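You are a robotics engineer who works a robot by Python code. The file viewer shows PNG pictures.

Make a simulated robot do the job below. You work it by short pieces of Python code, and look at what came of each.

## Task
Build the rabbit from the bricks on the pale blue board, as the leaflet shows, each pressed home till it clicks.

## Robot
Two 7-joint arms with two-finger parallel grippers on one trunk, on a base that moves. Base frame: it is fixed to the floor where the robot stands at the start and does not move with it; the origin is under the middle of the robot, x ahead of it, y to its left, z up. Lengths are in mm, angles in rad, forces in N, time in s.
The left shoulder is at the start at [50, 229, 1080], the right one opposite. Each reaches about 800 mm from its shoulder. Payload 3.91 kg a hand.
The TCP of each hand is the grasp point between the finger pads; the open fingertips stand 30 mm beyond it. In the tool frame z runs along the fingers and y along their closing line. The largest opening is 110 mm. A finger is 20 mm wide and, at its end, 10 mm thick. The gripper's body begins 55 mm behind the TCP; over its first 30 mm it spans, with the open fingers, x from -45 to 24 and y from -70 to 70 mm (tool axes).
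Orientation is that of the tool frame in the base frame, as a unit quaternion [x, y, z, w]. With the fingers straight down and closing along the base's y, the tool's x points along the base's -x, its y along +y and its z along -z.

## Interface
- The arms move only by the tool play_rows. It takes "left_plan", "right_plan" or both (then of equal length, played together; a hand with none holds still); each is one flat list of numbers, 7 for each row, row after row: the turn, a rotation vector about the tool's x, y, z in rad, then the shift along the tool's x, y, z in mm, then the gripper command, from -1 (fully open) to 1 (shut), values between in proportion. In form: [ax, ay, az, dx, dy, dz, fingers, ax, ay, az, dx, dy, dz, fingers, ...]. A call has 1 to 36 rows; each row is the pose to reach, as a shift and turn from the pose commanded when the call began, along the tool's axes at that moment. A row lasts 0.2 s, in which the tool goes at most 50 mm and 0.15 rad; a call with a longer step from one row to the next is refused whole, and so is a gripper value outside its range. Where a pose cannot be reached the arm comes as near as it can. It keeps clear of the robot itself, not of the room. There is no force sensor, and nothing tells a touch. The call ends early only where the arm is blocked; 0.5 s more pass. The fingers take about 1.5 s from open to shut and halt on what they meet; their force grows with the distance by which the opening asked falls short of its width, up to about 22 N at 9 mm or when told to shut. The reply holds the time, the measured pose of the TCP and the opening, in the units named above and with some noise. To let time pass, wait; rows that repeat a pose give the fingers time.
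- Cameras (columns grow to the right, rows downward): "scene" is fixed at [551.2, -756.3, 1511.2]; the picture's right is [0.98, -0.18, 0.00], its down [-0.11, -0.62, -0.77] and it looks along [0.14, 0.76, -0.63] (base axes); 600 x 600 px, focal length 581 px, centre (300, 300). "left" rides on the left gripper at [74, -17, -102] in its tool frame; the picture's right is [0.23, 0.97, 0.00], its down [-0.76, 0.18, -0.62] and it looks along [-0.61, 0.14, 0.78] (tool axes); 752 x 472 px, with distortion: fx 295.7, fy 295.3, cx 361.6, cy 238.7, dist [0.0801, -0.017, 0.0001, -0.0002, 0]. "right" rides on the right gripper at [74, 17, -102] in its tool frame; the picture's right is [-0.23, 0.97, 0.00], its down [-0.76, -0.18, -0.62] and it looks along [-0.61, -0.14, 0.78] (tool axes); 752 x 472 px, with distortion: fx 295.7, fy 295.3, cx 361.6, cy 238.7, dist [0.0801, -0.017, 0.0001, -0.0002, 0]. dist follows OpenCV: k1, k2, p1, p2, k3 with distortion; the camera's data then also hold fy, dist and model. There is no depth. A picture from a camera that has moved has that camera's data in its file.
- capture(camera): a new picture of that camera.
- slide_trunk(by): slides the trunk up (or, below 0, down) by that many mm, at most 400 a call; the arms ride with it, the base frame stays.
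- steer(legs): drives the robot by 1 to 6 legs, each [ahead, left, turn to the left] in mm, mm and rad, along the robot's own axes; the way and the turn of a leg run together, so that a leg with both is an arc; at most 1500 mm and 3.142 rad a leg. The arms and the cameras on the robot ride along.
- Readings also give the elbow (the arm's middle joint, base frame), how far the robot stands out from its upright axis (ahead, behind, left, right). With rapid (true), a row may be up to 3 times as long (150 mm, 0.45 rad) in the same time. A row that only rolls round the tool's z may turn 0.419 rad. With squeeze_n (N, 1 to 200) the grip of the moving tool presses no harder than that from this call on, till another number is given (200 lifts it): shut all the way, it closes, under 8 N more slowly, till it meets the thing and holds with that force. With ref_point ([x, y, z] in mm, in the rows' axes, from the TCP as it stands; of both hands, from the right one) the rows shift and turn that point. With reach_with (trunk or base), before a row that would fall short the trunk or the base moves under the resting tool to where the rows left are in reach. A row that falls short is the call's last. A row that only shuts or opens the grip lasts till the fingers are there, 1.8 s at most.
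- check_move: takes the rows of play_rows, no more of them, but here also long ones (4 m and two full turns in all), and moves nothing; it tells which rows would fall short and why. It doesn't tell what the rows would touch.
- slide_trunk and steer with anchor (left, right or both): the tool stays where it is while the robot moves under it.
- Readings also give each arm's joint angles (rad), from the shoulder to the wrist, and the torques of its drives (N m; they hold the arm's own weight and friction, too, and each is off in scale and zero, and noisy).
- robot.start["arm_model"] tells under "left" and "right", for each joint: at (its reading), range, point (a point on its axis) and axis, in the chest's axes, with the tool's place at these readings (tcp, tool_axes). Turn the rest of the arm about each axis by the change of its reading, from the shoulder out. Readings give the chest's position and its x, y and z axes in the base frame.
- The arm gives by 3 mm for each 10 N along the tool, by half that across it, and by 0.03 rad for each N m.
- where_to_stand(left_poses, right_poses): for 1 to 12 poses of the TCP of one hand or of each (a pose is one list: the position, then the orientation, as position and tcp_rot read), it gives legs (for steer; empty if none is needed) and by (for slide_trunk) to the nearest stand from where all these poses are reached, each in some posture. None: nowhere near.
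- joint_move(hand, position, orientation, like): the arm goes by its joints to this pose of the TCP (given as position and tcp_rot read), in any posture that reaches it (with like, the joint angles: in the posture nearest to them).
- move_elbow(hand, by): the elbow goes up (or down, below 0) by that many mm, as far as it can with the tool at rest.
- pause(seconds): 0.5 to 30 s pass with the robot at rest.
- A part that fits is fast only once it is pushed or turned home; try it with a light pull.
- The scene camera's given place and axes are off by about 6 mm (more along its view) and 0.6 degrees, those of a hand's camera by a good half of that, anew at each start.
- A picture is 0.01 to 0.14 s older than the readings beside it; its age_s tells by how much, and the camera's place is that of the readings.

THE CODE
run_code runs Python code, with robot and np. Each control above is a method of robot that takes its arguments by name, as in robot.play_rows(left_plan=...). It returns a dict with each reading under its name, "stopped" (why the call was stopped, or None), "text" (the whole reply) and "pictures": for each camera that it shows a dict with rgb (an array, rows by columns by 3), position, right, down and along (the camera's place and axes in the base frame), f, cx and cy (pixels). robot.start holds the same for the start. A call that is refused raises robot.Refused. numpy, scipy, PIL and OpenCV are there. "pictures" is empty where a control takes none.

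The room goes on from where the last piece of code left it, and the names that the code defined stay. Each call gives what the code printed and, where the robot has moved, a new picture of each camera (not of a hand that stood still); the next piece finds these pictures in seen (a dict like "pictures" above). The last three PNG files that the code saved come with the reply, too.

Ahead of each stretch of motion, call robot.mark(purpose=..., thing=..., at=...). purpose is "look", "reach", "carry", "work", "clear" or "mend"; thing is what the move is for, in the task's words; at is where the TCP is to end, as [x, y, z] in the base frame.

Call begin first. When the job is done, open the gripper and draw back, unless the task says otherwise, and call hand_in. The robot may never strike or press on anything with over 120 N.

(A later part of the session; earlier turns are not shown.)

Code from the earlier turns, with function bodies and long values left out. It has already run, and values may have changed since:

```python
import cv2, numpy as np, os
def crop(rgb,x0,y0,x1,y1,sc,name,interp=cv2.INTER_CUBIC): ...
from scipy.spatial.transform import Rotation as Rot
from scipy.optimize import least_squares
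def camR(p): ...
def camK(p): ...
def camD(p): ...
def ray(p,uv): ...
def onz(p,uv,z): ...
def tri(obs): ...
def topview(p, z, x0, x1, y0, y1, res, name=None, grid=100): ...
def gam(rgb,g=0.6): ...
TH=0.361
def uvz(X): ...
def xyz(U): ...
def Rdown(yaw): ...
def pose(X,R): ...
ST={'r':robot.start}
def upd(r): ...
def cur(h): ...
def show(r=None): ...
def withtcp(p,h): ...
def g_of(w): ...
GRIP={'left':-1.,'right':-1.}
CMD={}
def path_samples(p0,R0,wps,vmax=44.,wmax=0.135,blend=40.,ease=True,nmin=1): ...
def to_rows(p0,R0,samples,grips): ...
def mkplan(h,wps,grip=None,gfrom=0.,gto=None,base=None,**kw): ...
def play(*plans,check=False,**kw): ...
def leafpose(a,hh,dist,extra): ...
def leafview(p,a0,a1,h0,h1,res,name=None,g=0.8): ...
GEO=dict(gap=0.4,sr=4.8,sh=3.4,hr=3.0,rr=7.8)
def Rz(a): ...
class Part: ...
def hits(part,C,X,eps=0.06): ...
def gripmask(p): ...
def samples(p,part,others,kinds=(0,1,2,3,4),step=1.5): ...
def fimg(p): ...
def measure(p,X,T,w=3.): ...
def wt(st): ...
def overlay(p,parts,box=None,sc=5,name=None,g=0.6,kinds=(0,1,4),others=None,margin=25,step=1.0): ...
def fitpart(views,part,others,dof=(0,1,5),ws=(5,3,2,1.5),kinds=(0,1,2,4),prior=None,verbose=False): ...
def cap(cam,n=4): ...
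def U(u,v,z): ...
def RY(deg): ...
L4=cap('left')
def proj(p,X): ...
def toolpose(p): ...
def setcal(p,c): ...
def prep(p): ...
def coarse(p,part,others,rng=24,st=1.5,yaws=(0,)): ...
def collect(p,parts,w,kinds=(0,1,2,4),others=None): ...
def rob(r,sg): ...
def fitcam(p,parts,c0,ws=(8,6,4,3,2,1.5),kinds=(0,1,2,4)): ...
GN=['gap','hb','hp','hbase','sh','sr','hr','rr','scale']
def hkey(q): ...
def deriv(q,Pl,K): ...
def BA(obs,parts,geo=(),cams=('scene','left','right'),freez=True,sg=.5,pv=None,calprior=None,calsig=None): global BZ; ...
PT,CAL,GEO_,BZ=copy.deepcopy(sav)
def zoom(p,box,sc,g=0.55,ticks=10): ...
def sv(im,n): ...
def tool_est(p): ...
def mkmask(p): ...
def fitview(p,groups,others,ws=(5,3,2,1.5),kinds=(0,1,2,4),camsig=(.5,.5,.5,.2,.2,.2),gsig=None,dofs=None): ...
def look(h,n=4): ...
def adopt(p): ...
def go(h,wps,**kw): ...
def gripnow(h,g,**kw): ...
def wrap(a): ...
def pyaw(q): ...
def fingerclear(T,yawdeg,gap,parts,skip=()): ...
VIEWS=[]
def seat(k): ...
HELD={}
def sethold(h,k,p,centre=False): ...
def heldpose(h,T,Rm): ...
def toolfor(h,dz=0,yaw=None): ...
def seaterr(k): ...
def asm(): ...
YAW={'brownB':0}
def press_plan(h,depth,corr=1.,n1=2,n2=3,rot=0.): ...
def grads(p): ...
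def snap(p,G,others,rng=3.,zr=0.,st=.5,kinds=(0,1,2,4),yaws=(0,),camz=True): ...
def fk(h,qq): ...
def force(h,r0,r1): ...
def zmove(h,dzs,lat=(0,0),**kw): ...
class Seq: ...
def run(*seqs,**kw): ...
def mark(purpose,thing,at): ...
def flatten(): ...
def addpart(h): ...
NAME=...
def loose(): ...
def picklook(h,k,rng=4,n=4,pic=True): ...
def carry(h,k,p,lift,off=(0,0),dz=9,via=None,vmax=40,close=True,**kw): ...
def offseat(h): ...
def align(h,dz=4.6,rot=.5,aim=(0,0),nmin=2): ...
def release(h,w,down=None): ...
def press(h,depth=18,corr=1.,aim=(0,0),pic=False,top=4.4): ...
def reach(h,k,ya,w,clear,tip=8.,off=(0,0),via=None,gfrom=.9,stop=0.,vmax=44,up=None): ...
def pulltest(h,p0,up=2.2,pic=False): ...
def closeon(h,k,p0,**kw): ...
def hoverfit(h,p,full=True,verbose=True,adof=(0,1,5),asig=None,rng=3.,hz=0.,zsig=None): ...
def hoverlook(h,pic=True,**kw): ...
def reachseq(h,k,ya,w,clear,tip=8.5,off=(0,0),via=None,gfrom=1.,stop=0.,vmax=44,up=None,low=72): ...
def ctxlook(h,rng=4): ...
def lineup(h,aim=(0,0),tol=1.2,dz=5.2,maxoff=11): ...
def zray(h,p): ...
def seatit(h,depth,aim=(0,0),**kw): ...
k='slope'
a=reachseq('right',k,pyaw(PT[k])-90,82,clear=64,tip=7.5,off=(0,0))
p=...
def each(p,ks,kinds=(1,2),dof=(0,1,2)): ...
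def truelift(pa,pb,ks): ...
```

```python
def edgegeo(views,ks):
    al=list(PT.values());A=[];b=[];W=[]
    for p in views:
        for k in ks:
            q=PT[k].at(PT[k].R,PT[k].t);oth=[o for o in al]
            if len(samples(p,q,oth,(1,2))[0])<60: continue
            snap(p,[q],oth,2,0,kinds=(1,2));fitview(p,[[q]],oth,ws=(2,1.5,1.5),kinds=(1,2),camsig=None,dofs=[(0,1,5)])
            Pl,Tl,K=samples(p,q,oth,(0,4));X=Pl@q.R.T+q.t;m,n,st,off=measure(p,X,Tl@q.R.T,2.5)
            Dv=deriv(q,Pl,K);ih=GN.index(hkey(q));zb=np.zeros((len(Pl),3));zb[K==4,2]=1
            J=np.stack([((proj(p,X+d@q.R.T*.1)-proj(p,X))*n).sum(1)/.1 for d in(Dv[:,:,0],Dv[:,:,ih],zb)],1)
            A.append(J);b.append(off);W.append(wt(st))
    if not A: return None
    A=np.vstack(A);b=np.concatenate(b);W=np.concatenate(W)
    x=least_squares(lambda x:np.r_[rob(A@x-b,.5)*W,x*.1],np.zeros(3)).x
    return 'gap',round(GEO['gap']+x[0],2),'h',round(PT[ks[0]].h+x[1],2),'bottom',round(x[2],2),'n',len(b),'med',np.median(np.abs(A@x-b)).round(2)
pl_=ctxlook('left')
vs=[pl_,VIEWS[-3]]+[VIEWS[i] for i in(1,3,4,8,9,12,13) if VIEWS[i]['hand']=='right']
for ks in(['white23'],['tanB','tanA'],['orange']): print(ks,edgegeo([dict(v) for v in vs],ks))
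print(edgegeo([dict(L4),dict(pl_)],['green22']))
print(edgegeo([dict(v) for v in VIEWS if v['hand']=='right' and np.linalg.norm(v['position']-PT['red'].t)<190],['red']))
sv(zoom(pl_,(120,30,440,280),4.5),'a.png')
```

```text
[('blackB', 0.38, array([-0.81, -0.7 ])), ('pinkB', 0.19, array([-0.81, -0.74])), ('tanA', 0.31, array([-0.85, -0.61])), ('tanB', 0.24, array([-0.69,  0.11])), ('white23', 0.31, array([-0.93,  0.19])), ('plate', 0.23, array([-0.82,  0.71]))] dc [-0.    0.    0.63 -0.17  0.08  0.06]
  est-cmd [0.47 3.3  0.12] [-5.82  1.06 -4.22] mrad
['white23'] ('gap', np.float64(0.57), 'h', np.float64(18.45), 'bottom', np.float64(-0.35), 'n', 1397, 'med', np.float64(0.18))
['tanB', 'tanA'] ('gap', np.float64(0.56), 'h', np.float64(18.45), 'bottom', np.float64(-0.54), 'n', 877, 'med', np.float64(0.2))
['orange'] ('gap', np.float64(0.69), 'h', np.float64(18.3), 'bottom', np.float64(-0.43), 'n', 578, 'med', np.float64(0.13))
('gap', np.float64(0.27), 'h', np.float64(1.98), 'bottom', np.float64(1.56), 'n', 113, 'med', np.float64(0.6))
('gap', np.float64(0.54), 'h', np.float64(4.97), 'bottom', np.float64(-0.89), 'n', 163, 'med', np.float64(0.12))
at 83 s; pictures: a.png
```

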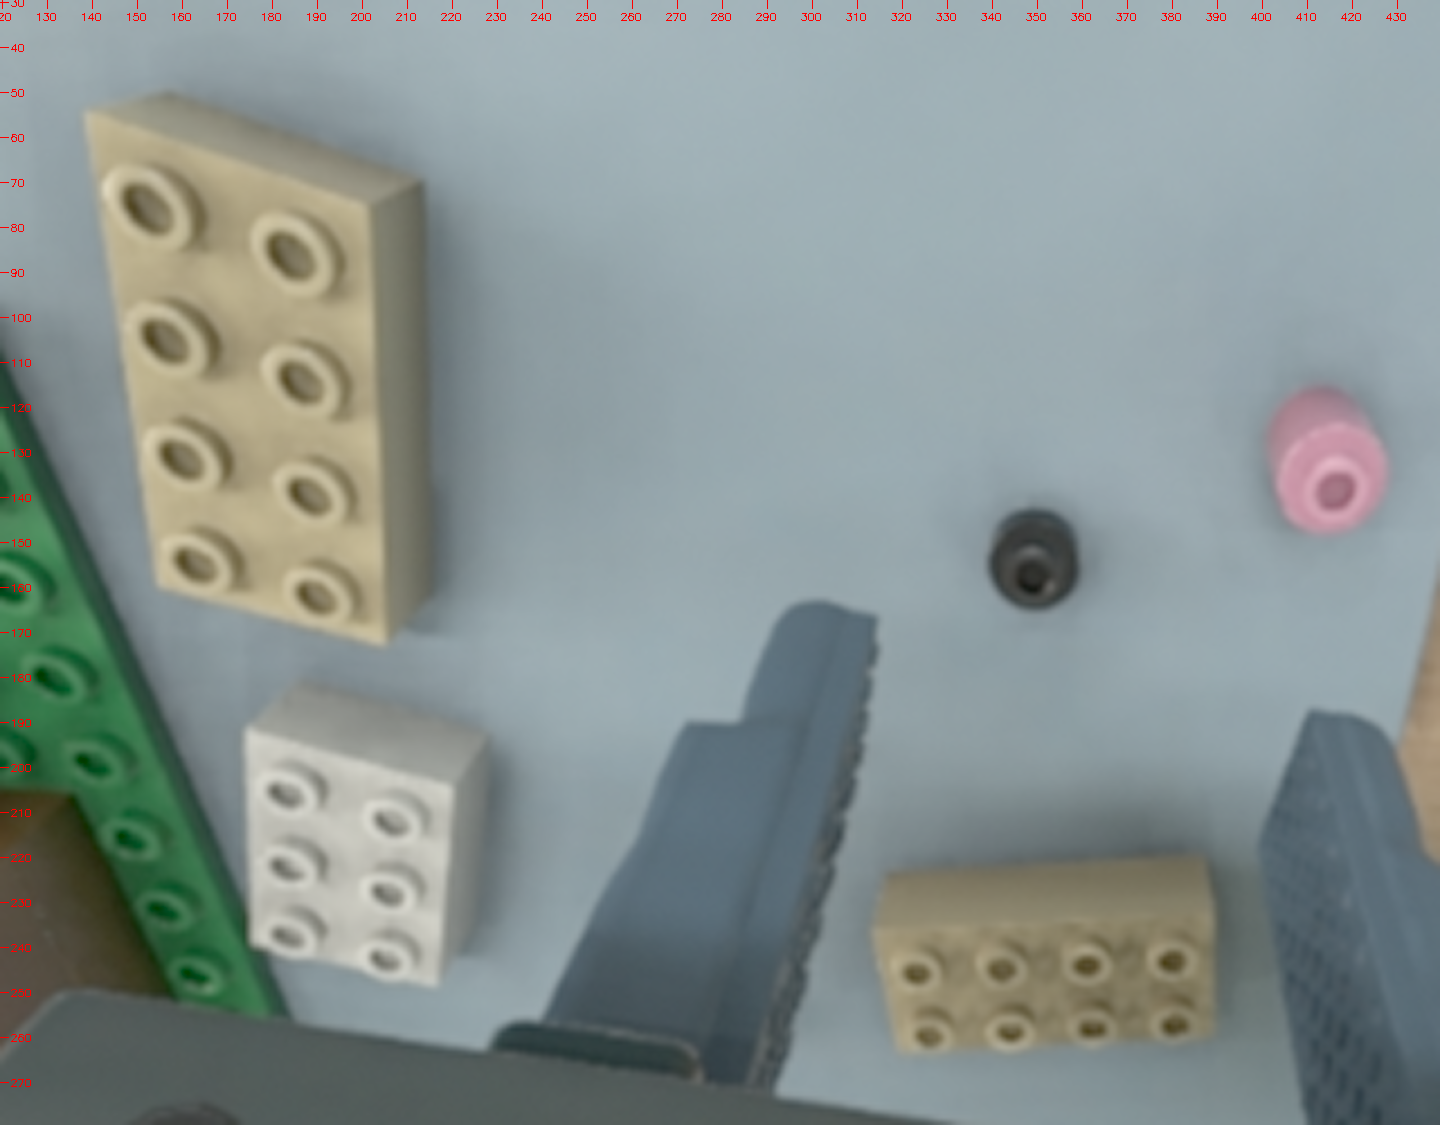

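```python
BZ-=.65;GEO['gap']=.55;GEO['lip']=6.2
for k,q in PT.items():
    q.t[2]-=.65;q.h=19.11 if q.h>12 else 6.17
BIAS={'left':np.zeros(3),'right':np.zeros(3)}
def hoverfit(h,p,full=True,verbose=True,adof=(0,1,5),asig=None,rng=3.,hz=0.,zsig=None):
    k=HELD[h][0];q=PT[k];q.R,q.t=heldpose(h,*tool_est(p));al=list(PT.values())
    s1=snap(p,asm(),al,rng,1.5)
    q.R,q.t=heldpose(h,*tool_est(p))
    a=fitview(p,[asm()],al,ws=(2.5,2,1.5),dofs=[adof],gsig=None if asig is None else [asig])
    q.R,q.t=heldpose(h,*tool_est(p));rnd=q.kind=='round'
    if zsig is None: zsig=1. if hz else .15
    s2=snap(p,[q],al,1.5,hz,camz=False)
    dof=((0,1,2,3,4) if rnd else (0,1,2,3,4,5)) if full else ((0,1) if rnd else (0,1,5))
    b=fitview(p,[[q]],al,ws=(2.5,2,1.5,1.5),camsig=None,dofs=[dof],gsig=[np.array([5,5,zsig,.25,.25,5])])
    sethold(h,k,p);d,ya,tl=seaterr(k)
    if verbose:
        print(' fit: asm',a[0]['n'],a[0]['med'],'part',b[0]['n'],b[0]['med'],'dc',p['dc'],'plate',uvz(PT['plate'].t)[0],round(pyaw(PT['plate']),2))
        print(' held in tool',HELD[h][2],'tilt',np.degrees(HELD[h][1][:2,2]),'| OFF SEAT',d,'yaw',round(ya,2),'tilt',tl)
    return d,ya,tl
ST['up']=1.6
release('right',76)
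a=reachseq('right','red',pyaw(PT['red']),48,clear=84,tip=1.5,stop=16)
b=Seq('left').z([0]*4);c=reachseq('left','tanB',pyaw(PT['tanB']),48,clear=0,tip=9.5,vmax=30);b.sm+=c.sm;b.gs+=c.gs
print(len(a.sm),len(b.sm))
mark('reach',NAME['tanB'],b.end()[0]);run(a,b);show()
p=picklook('left','tanB')
```

```text
red finger room [(48.1, 'earA'), (82.1, 'purple'), (228.4, 'earB')]
tanB finger room [(6.3, 'plate'), (45.2, 'white23'), (54.9, 'brown22')]
12 11
left [696.2, 151.3, 807.1] uv [ 704.77 -104.36  807.1 ] [-0.057, 0.998, 0.001, 0.002] gap 47.8 q [1.649, 0.571, -1.927, 1.871, -1.602, 1.251, -2.093] elbow [509.0, 370.2, 1092.1]
right [949.5, -292.8, 817.4] uv [ 784.88 -609.3   817.4 ] [-0.143, 0.99, 0.001, 0.005] gap 47.6 q [1.482, 1.063, -1.662, 1.461, -1.599, 1.389, -2.669] elbow [717.5, -482.9, 1062.6]
t 86.5 stopped None base [341.4, -97.9, 0.355] [344.0, -99.0, 1078.6] [544.0, 295.0, 447.0, 550.0]
[('tanB', 463, 0.22), ('blackB', 79, 0.51), ('pinkA', 45, 0.11), ('white23', 44, 0.28), ('plate', 435, 0.24)] dc [-0.    0.    1.47 -0.28  0.03  0.02]
 part in tool [-1.3   1.44 37.58] yaw 0.05 tool tilt [-0.01 -0.08]
  est-cmd [-1.17 -0.56 -1.91] [-1.44  0.09 -1.07] mrad
at 86 s; pictures: scene, right, left, a.png
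```

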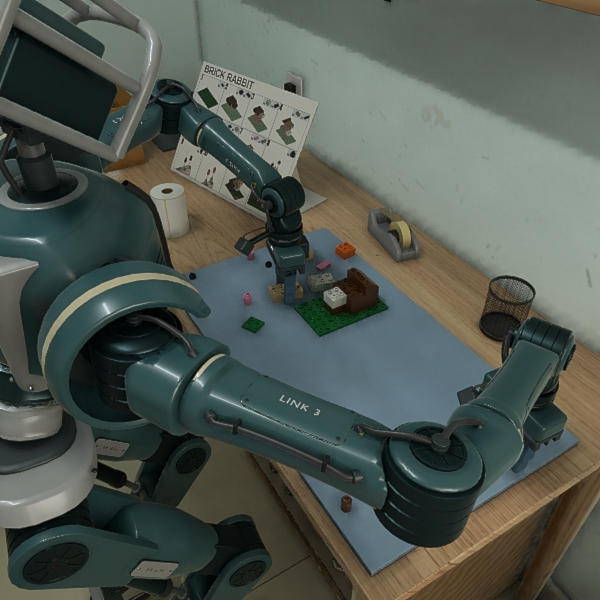

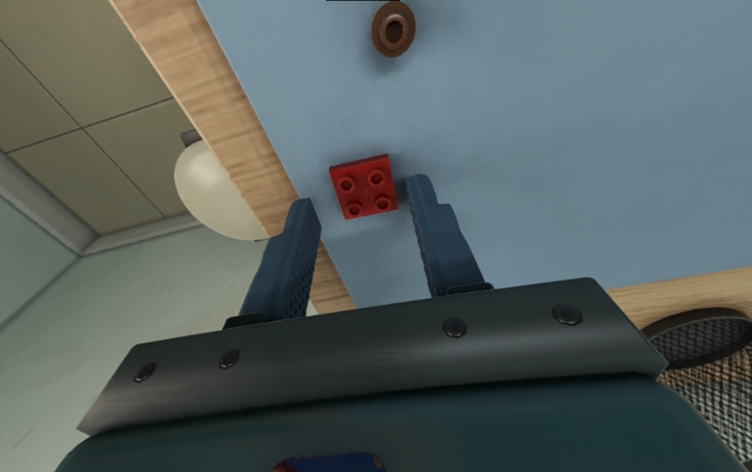

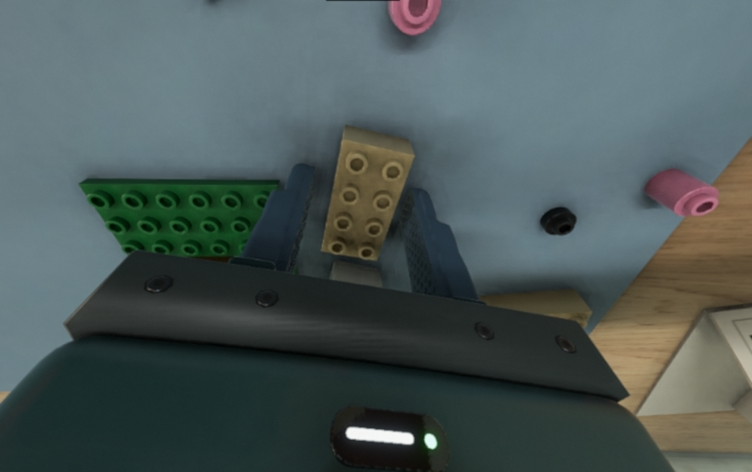

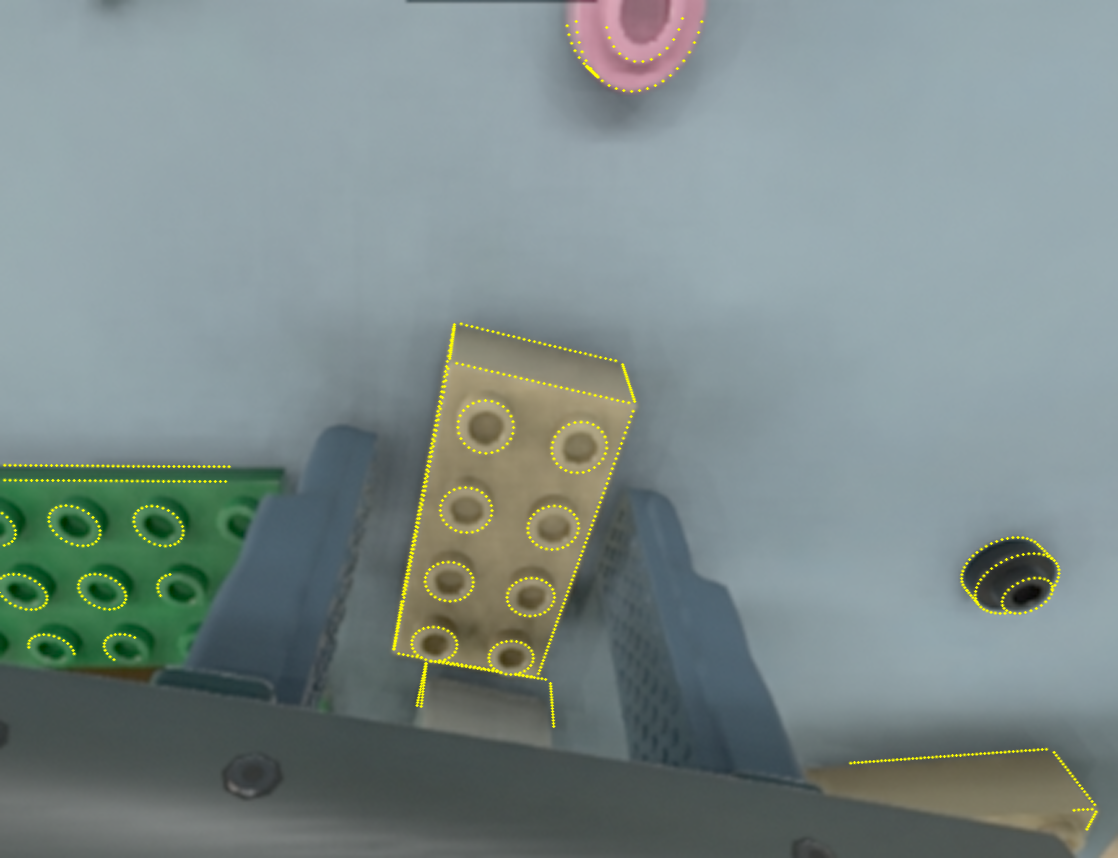

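```python
def wellseen(p,o,al): return len(samples(p,o,al,(0,1,4))[0])>(62 if o.kind=='round' else (85 if o.kind=='tile' else 150))
for nm in('lib9','lib13','lib14'):
    src=open(f'/workdir/{nm}.py').read()
    import re,ast
    for node in ast.parse(src).body:
        if isinstance(node,ast.FunctionDef) and node.name in('picklook','closeon','ctxlook'):
            exec(ast.get_source_segment(src,node).replace("len(samples(p,o,al,(0,1,4))[0])>40","wellseen(p,o,al)"))
        if isinstance(node,ast.FunctionDef) and node.name=='pulltest':
            exec(ast.get_source_segment(src,node).replace("up=2.2","up=2.6"))
al=list(PT.values());pp=dict(pl_);q=PT['white23'];q.t[:2]=U(785,-114,0)[:2];q.R=Rz(TH+np.radians(-17.1));snap(pp,[q],al,3,0);print(fitview(pp,[[q]],al,ws=(2.5,2,1.5),camsig=None),uvz(q.t),pyaw(q))
YAW['tanB']=0
p=closeon('left','tanB',p)
sq=None
p=carry('left','tanB',p,62,off=(-5,0),close=False,via=[(np.r_[CMD['left'][0][:2]*.8+toolfor('left')[0][:2]*.2,BZ+60+37],RY(-10),15)])
if lineup('left',aim=(-.3,0),dz=5.6): p,dd=seatit('left',15,aim=(-.1,0))
```

```text
[{'g': 'white23', 'n': 359, 'med': 0.28, 'd': array([-0.15,  0.21,  0.  ,  0.  ,  0.  , -0.02])}] [[ 783.82 -113.87  769.79]] -17.12787498858762
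  est-cmd [-0.    0.05  0.26] [0.32 0.07 0.17] mrad
gap 30.8 held [-1.46 -0.09 37.85] [('tanB', 357, 0.19), ('blackB', 77, 0.48), ('plate', 551, 0.22)] dc [ 0.    0.    1.31 -0.28 -0.01 -0.01]
 fit: asm 1308 0.22 part 359 0.26 dc [ 0.   -0.    0.33 -0.3   0.06  0.05] plate [ 778.49 -195.87  769.79] -0.84
 held in tool [-1.45 -0.08 37.85] tilt [ 0.02 -0.06] | OFF SEAT [-3.81 -0.98 10.47] yaw 0.39 tilt [-0.03 -0.15]
  est-cmd [ 1.32 -2.3   1.47] [2.68 0.35 3.15] mrad
 fit: asm 1345 0.21 part 360 0.3 dc [-0.    0.   -0.74 -0.06  0.13  0.1 ] plate [ 778.36 -195.42  769.79] -0.92
 held in tool [-1.39 -0.09 37.85] tilt [ 0.02 -0.06] | OFF SEAT [-0.81 -0.1   5.44] yaw -0.12 tilt [-0.05 -0.03]
  est-cmd [-0.61  0.38 -0.16] [-0.45 -0.83 -4.  ] mrad
LINED UP [-0.82 -0.1   5.44] -0.12 [-0.05 -0.03]
force [-3.64  2.73 33.67] gap 30.9
 fit: asm 1237 0.2 part 355 0.19 dc [ 0.01 -0.    0.89 -0.18  0.03  0.02] plate [ 780.13 -195.07  769.79] -0.73
 held in tool [-0.73 -0.17 36.26] tilt [-0.22 -0.21] | OFF SEAT [-0.6  -1.12  5.1 ] yaw -0.11 tilt [-0.26 -0.25]
 PRESSED: off [-0.65 -1.16  5.1 ] defl -18.5
 slid along the ray onto the grid: [ 0.2  -0.94  3.79]
NOT HOME
at 91 s; pictures: scene, left, a.png
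```

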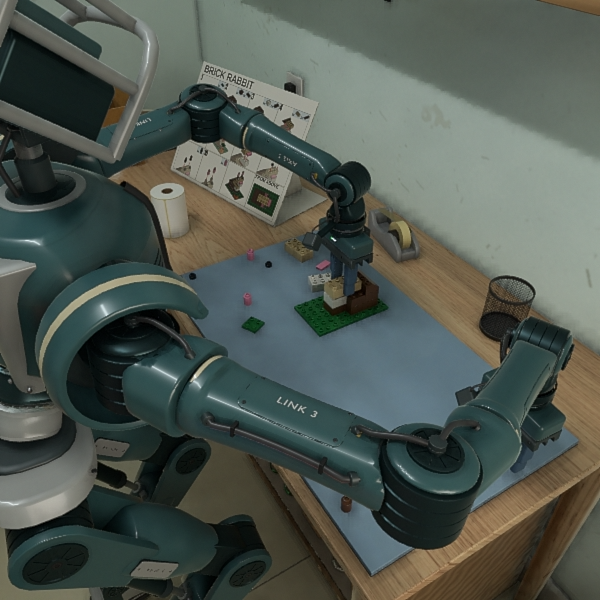

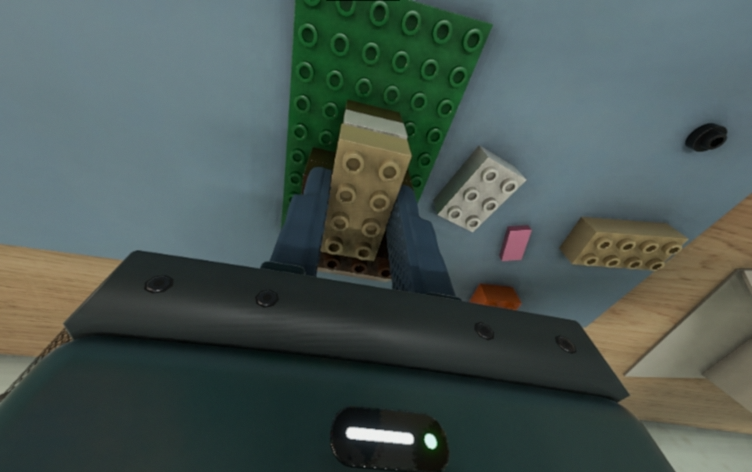

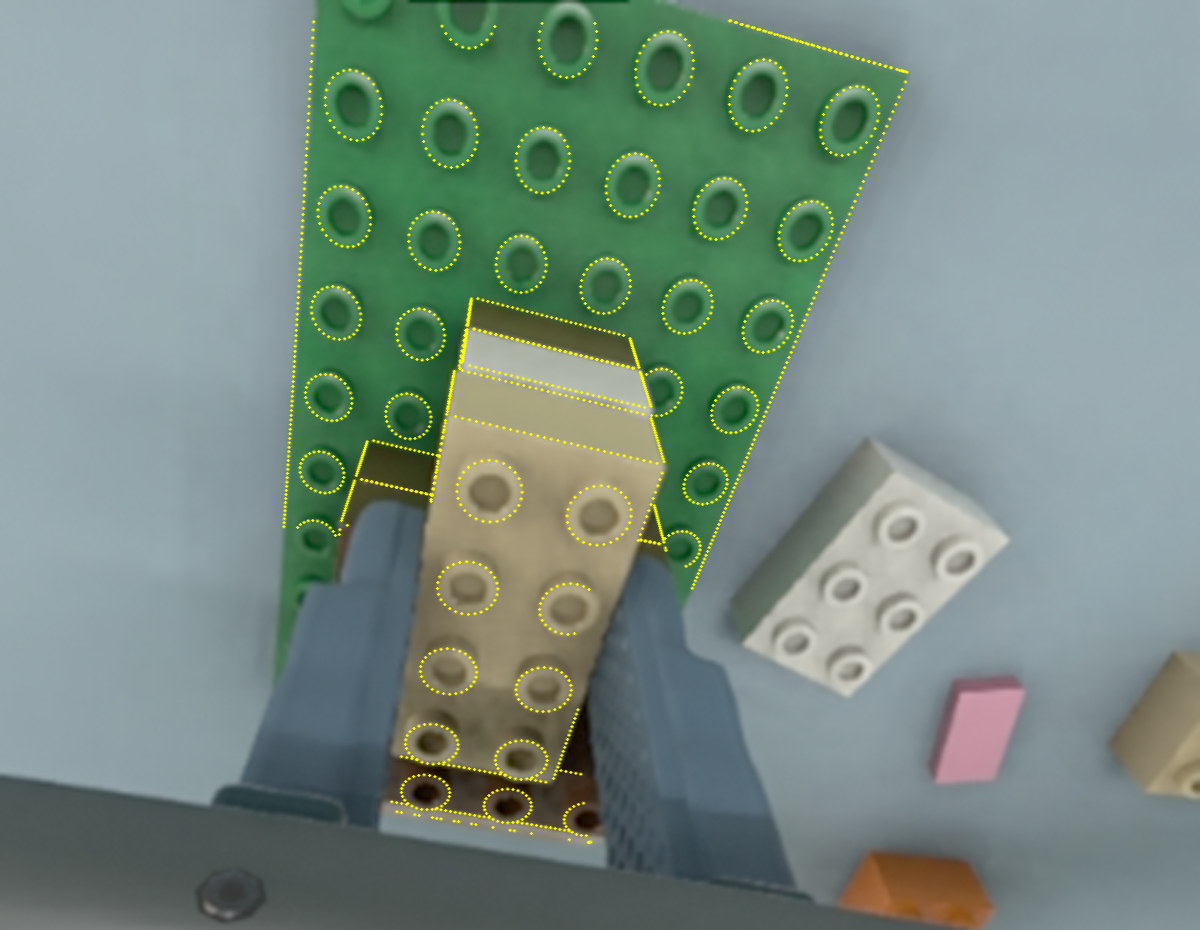

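```python
mark('mend',NAME['tanB'],toolfor('left',5.5)[0])
sq=Seq('left').z([10,17]);T0,R0=sq.end();sq.path([(T0+[0,0,2.6]+PT['plate'].R@[0,.7,0],R0)],nmin=2);play(sq.plan())
p=hoverlook('left',hz=1.5,full=True,zsig=.5);print(offseat('left'));each(p,['plate','tanB'])
```

```text
fit: asm 1285 0.2 part 355 0.23 dc [ 0.   -0.    1.01 -0.11  0.25  0.2 ] plate [ 777.97 -194.48  769.79] -0.9
 held in tool [-0.62 -0.22 36.05] tilt [-0.4  -0.14] | OFF SEAT [-0.42 -0.06  4.69] yaw 0.16 tilt [ 0.36 -0.1 ]
  est-cmd [ 0.04  0.31 -1.71] [-0.14 -0.1  -0.29] mrad
(array([-0.36, -0.08,  4.69]), np.float64(0.1606057898103046), array([ 0.36, -0.1 ]))
   plate 737 0.18 [-0.04 -0.    0.01] on ray [-0.    0.   -0.07]
   tanB 216 0.62 [-0.85 -0.2   2.05] on ray [ 0.   -0.02  0.66]
at 92 s; pictures: scene, a.png
```

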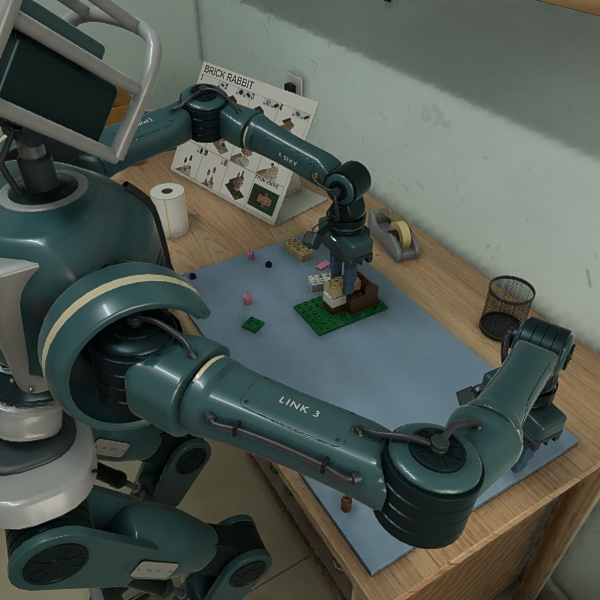

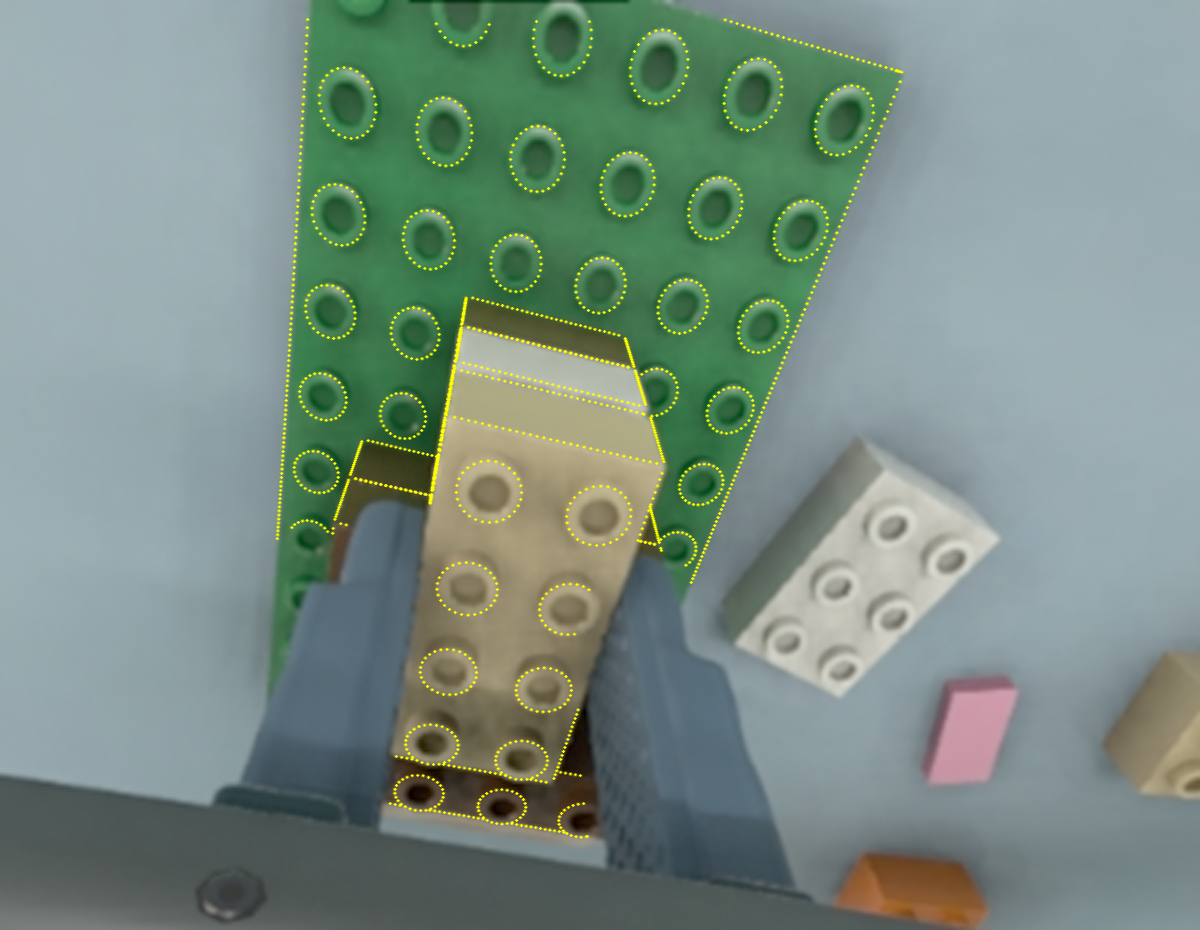

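```python
def studfit(h,p,zfree=True):
    k=HELD[h][0];q=PT[k]
    if len(q.studs())>=4:
        fitview(p,[[q]],list(PT.values()),ws=(1.5,1.5),kinds=(1,2),camsig=None,dofs=[(0,1,2,5) if zfree else (0,1,5)]);sethold(h,k,p)
    return seaterr(k)
print(studfit('left',p))
def touch(h,aim=(0,0),zc=1.8,corr=1.):
    """take out the last error and set the part lightly on the stud tops"""
    k=HELD[h][0];d,ya,tl=offseat(h);P=PT['plate'];T0,R0=CMD[h];tl_=HELD[h][2]
    R1=Rot.from_rotvec([0,0,-np.radians(ya)])*R0
    Ts=T0+R0.apply(tl_)-R1.apply(tl_)+P.R@[(aim[0]-d[0])*corr,(aim[1]-d[1])*corr,-d[2]]
    zs=([min(d[2],5.2)] if np.abs(d[:2]-aim).max()>.5 else [])+[min(d[2],3.6),zc]
    sq=Seq(h);sq.sm=[(Ts+[0,0,z],R1,0) for z in zs];sq.gs=[GRIP[h]]*len(zs);ST['zc']=zc
    r=play(sq.plan());p=look(h);hoverfit(h,p,full=False,verbose=False);d,ya,tl=offseat(h)
    print('TOUCH off',d,'yaw',round(ya,2),'force',force(h,ST['free'],r)[0]);return p,d
def push(h,depth,pic=True,lat=(0,0)):
    k=HELD[h][0];sq=Seq(h);T0,R0=sq.end();tot=depth+ST['zc'];n=max(2,int(np.ceil(tot/6.)));l=PT['plate'].R@[lat[0],lat[1],0]
    sq.sm=[(T0+l+[0,0,-tot*(i+1)/n],R0,0) for i in range(n)];sq.gs=[GRIP[h]]*n;ST['zc']=-depth
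    mark('work',NAME[k],toolfor(h,0)[0]);r=play(sq.plan());print('force',force(h,ST['free'],r)[0],'gap',r[h+'_finger_gap'])
    p=look(h);hoverfit(h,p,hz=3,verbose=False);d0=seaterr(k)[0];d=studfit(h,p)[0]
    print('PRESSED off',d,'(edges',d0,') on ray',zray(h,p),'held',HELD[h][2],'defl',(CMD[h][0]-tool_est(p)[0])[2].round(1))
    if pic: overlay(p,asm()+[PT[k]],(190,0,590,310),3,'a.png')
    return p,d
mark('work',NAME['tanB'],toolfor('left',0)[0])
p,d=touch('left')
if np.abs(d[:2]).max()<.6: p,d=push('left',14)
```

```text
(array([-0.1 ,  0.03,  4.17]), np.float64(-0.06839665081716362), array([ 0.36, -0.1 ]))
TOUCH off [-0.16 -0.03  4.14] yaw 0.37 force [-1.2   1.38  6.72]
force [-4.    4.45 26.55] gap 30.8
PRESSED off [-0.25 -0.02  0.55] (edges [-0.38 -0.05  0.78] ) on ray [-0.01  0.03  0.16] held [-0.92 -0.13 36.5 ] defl -14.5
at 94 s; pictures: scene, left, a.png
```

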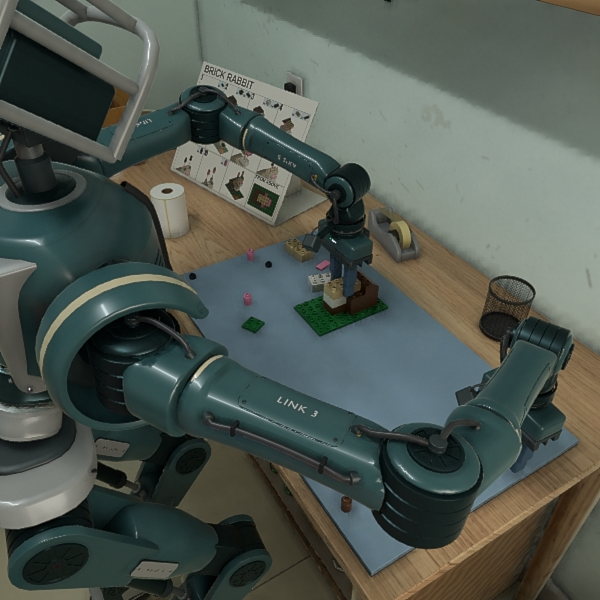

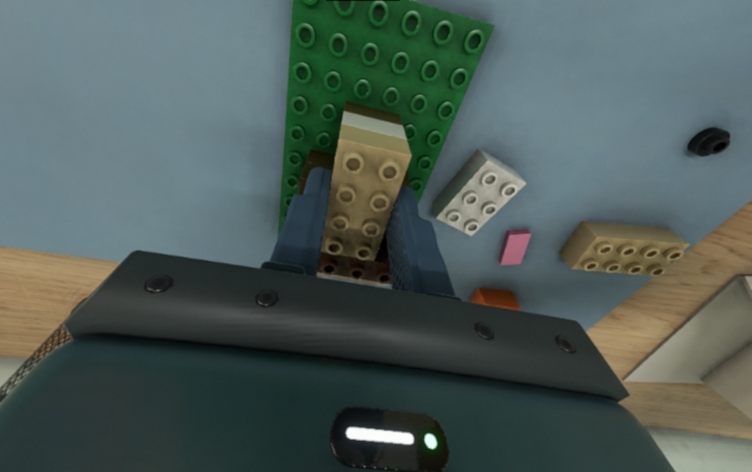

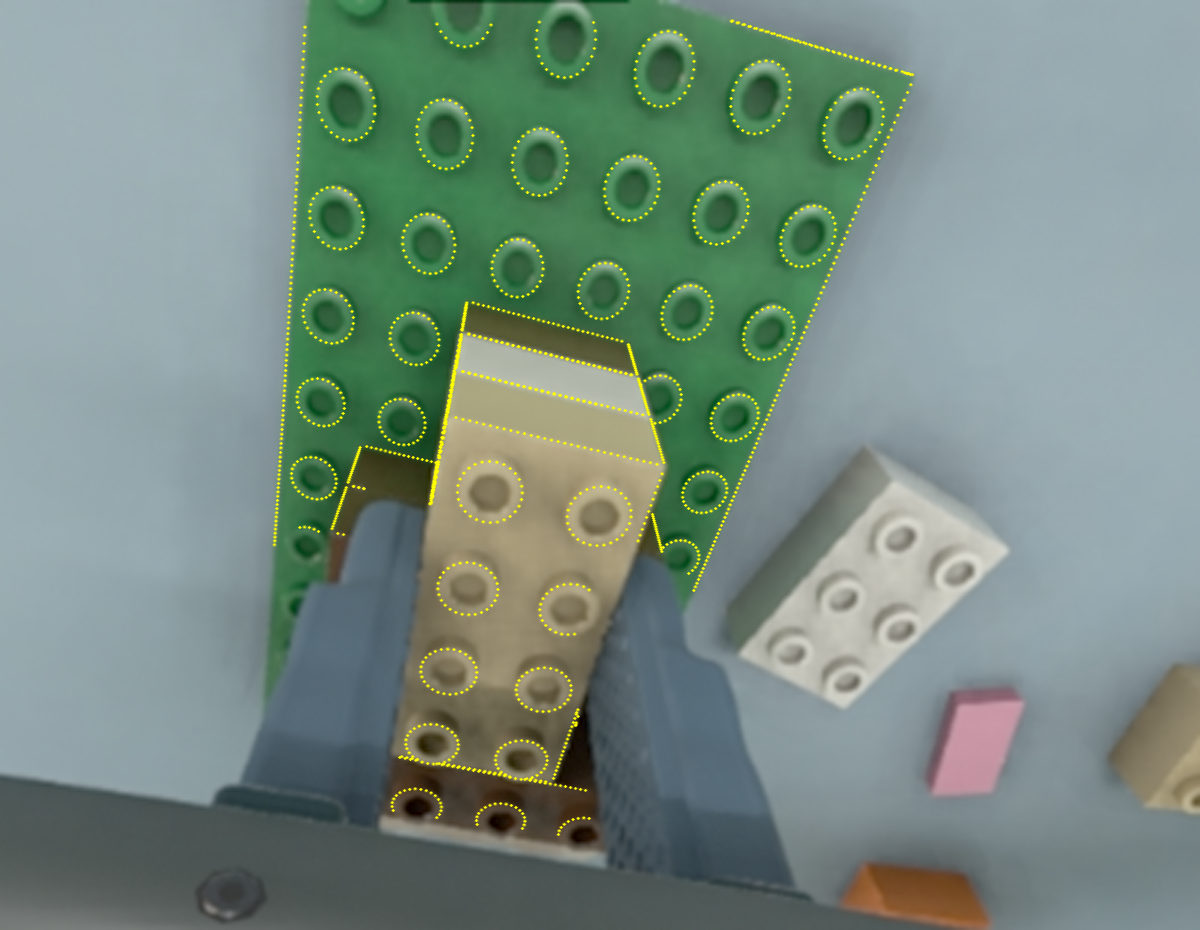

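```python
p,dd=pulltest('left',p);print(zray('left',p))
assert abs(zray('left',p)[2])<.6
release('left',44)
b=reachseq('left','orange',pyaw(PT['orange']),48,clear=84,tip=9.5,via=[(U(800,-110,BZ+84+30),RY(3),40)])
mark('reach',NAME['orange'],b.end()[0]);run(b);show()
pL=picklook('left','orange')
p=picklook('right','red',pic=False);overlay(p,list(PT.values()),(270,0,470,260),4,'b.png');
```

```text
PULL: hand up 4.1 seat up 4.1 part off seat [-0.32  0.05  0.79] was [-0.25 -0.02  0.55] force [ 0.13 -0.35  0.26] [(1234, 0.2), (356, 0.22)]
[-0.02  0.12  0.3 ]
orange finger room [(41.4, 'tile'), (54.4, 'tanA'), (73.4, 'plate')]
left [849.0, 275.0, 811.4] uv [891.41 -42.6  811.4 ] [-0.22, 0.975, 0.002, 0.0] gap 47.8 q [1.562, 0.34, -1.85, 0.93, -1.408, 1.342, -2.485] elbow [560.9, 319.2, 1067.1]
right [948.5, -293.2, 817.9] uv [ 783.8  -609.32  817.9 ] [-0.143, 0.99, 0.001, 0.005] gap 47.6 q [1.52, 1.063, -1.71, 1.464, -1.58, 1.377, -2.665] elbow [718.2, -483.5, 1063.7]
t 97.7 stopped None base [341.4, -97.9, 0.355] [343.9, -99.7, 1075.5] [653.0, 295.0, 384.0, 551.0]
[('orange', 281, 0.24), ('tanA', 275, 0.14)] dc [-0.   -0.    0.56 -0.07  0.04  0.03]
 part in tool [-1.6  -0.89 40.93] yaw 0.23 tool tilt [-0.06  0.06]
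  est-cmd [0.58 1.37 1.44] [0.99 0.98 1.33] mrad
[('red', 252, 0.15), ('earA', 76, 0.26)] dc [ 0.   -0.    0.4  -0.09  0.03  0.02]
 part in tool [-1.08  1.84 49.21] yaw -0.43 tool tilt [0.45 0.14]
  est-cmd [-2.04 -1.67  1.7 ] [ 2.46 -7.81 -3.52] mrad
at 98 s; pictures: scene, left, a.png, b.png
```

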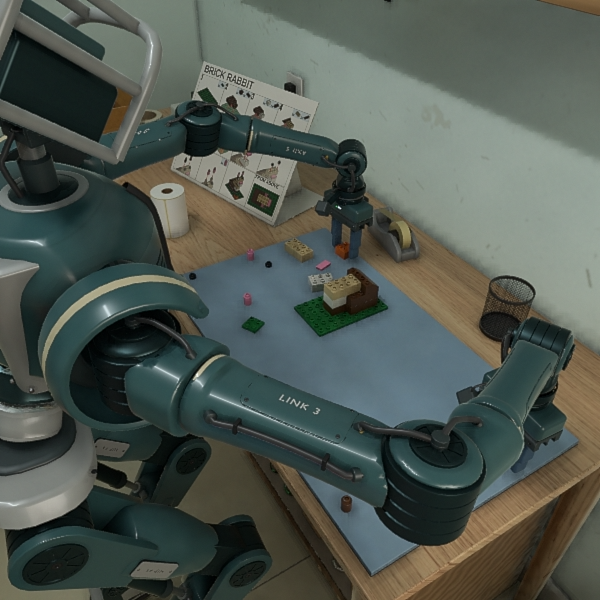

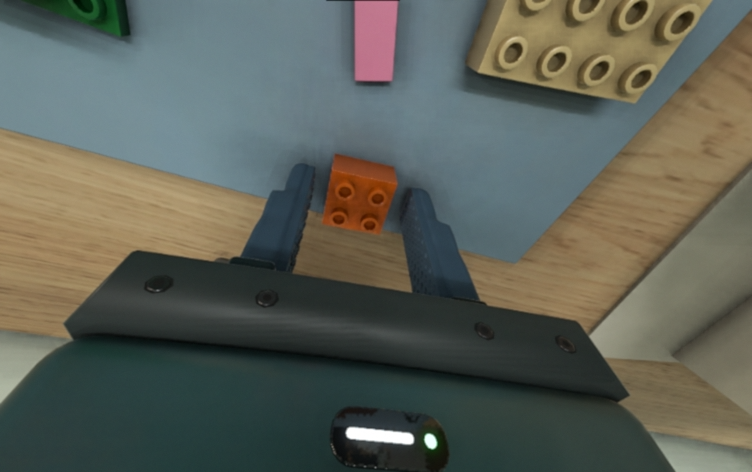

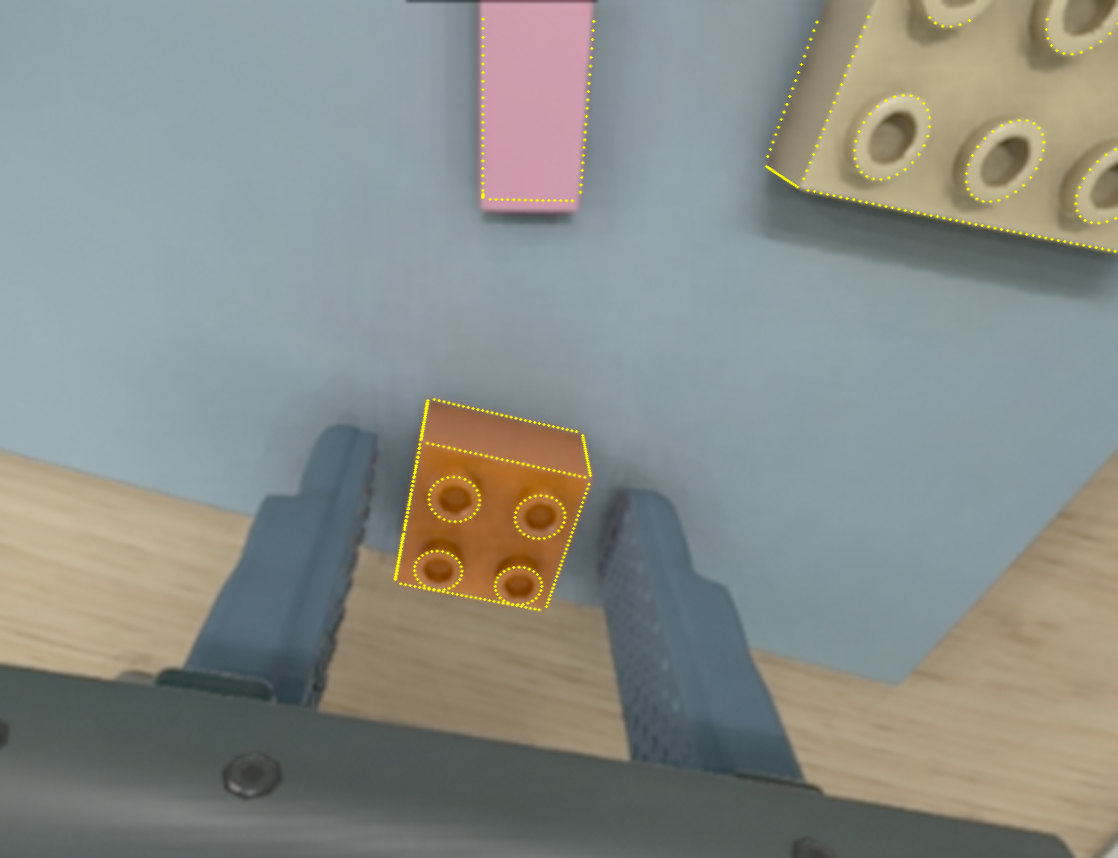

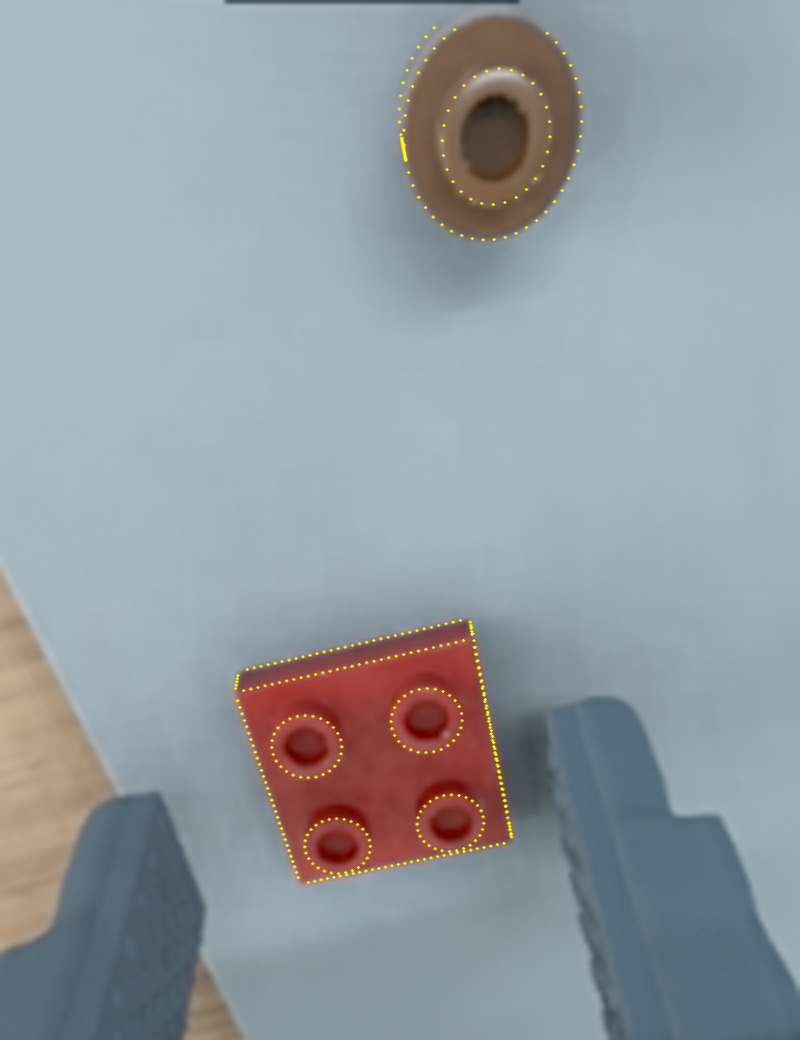

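```python
def descend(h,k,ya,tip,off=(0,0)):
    q=PT[k];T=q.t+[0,0,30+tip]+RY(ya).apply([off[0],off[1],0]);sq=Seq(h);T0=sq.end()[0]
    sq.path([(T+[0,0,min(7,(T0[2]-T[2])*.5)],RY(ya),3),(T,RY(ya))],vmax=9);mark('reach',NAME[k],T);play(sq.plan())
    return picklook(h,k,rng=2.1)
p=descend('right','red',pyaw(PT['red']),1.6)
```

```text
[('red', 252, 0.18)] dc [ 0.    0.    0.03 -0.04  0.01  0.01]
 part in tool [ 0.38 -0.87 32.23] yaw 0.02 tool tilt [-0.1  -0.22]
  est-cmd [0.68 0.98 0.63] [-3.85  1.7   1.7 ] mrad
at 98 s; pictures: scene, right, a.png
```

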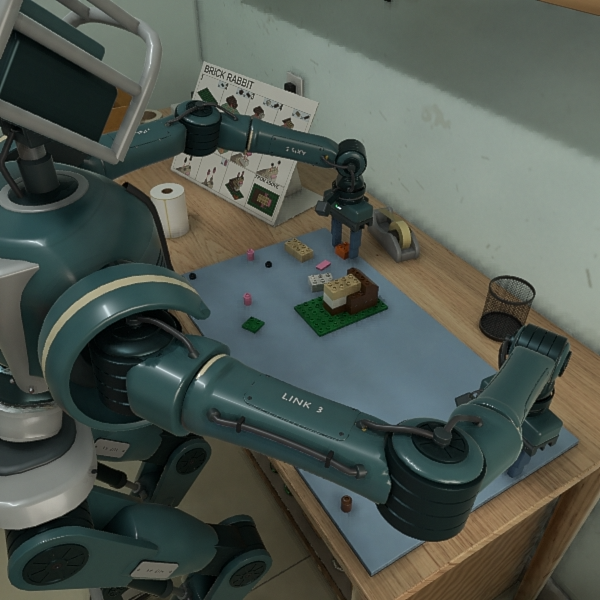

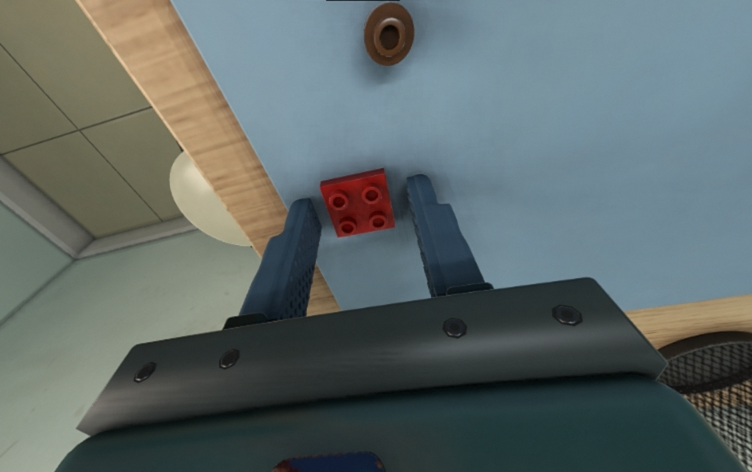

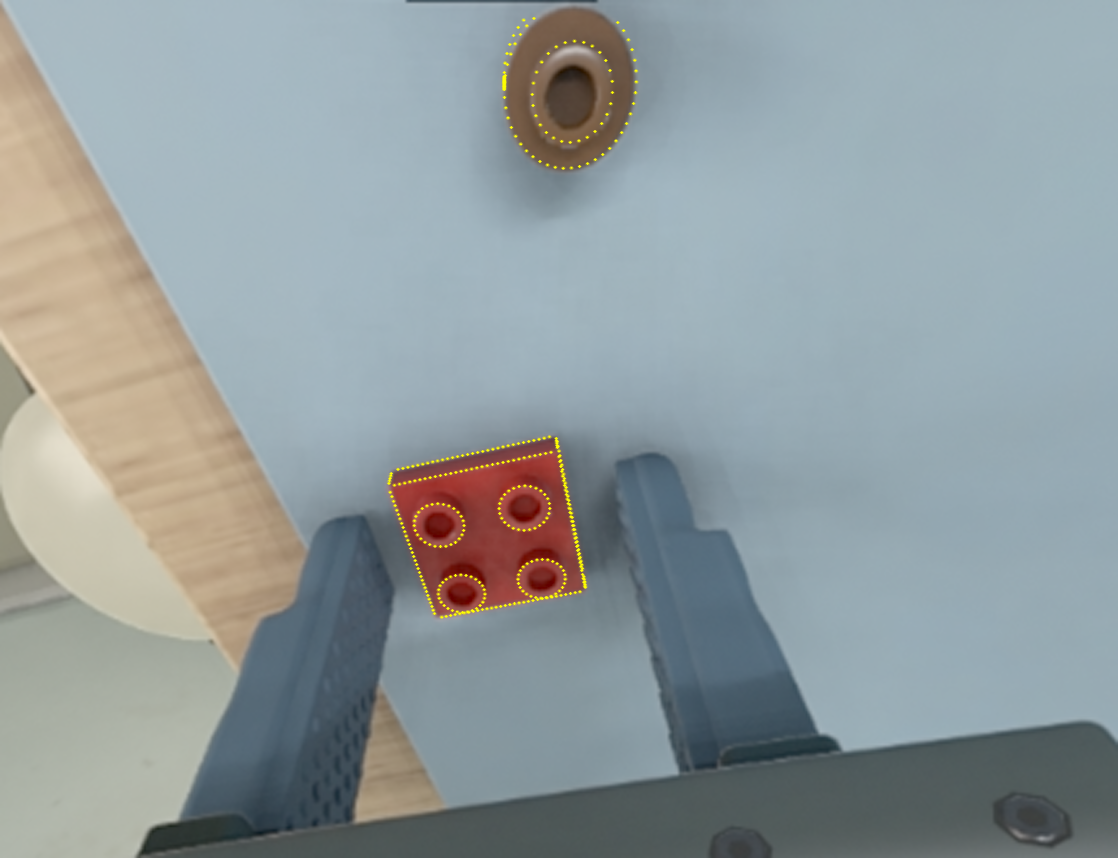

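```python
def nudge(h,aim=(0,0),gain=1.15):
    k=HELD[h][0];d,ya,tl=offseat(h);P=PT['plate'];T0,R0=CMD[h];tl_=HELD[h][2]
    R1=Rot.from_rotvec([0,0,-np.radians(ya)*(abs(ya)>.4)])*R0
    T1=T0+R0.apply(tl_)-R1.apply(tl_)+P.R@[(aim[0]-d[0])*gain,(aim[1]-d[1])*gain,0]
    sq=Seq(h);sq.sm=[((T0+T1)/2,R1,0),(T1,R1,0)];sq.gs=[GRIP[h]]*2;r=play(sq.plan())
    p=look(h);hoverfit(h,p,full=False,verbose=False);d,ya,tl=offseat(h)
    print('NUDGE off',d,'yaw',round(ya,2),'force',force(h,ST['free'],r)[0]);return p,d
def setdown(h,aim=(0,0),tol=.55,zc=2.2,direct=2.2):
    k=HELD[h][0];d,ya,tl=offseat(h);assert np.abs(d[:2]).max()<11 and 4<d[2]<15,d
    if np.abs(d[:2]-aim).max()>direct or np.abs(tl).max()>.7:
        align(h,6.,aim=aim,nmin=3);p=hoverlook(h,pic=False)
    mark('work',NAME[k],toolfor(h,0)[0]);p,d=touch(h,aim,zc)
    for i in range(2):
        if np.abs(d[:2]-aim).max()<=tol: break
        p,d=nudge(h,aim)
    overlay(p,asm()+[PT[k]],(230,20,530,290),3.6,'a.png')
    return np.abs(d[:2]-aim).max()<=tol
YAW['red']=0
p=closeon('right','red',p)
p=carry('right','red',p,82,close=False,dz=10)
ok=setdown('right');print(ok)
```

```text
est-cmd [ 1.24  0.39 -0.28] [ 2.77 -2.17 -1.01] mrad
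gap 31.0 held [ 0.72 -0.01 31.95] [('red', 188, 0.2)] dc [ 0.    0.   -0.01 -0.02  0.01  0.01]
 fit: asm 1695 0.22 part 188 0.23 dc [ 0.   -0.    2.04  0.07  0.09  0.07] plate [ 778.36 -194.45  769.79] -0.42
 held in tool [ 0.64 -0.06 31.95] tilt [-0.01 -0.07] | OFF SEAT [-1.38 -0.04  8.51] yaw -0.25 tilt [-0.07 -0.11]
  est-cmd [-1.56  1.45 -1.49] [ 2.19 -0.49  0.98] mrad
TOUCH off [-0.14 -1.    4.12] yaw -0.06 force [1.13 1.11 2.83]
NUDGE off [-0.2  -1.05  4.1 ] yaw -0.08 force [ 0.08 -0.73  2.9 ]
NUDGE off [-0.01 -0.6   3.96] yaw -0.13 force [-0.11 -1.51  2.  ]
False
at 104 s; pictures: scene, right, a.png
```

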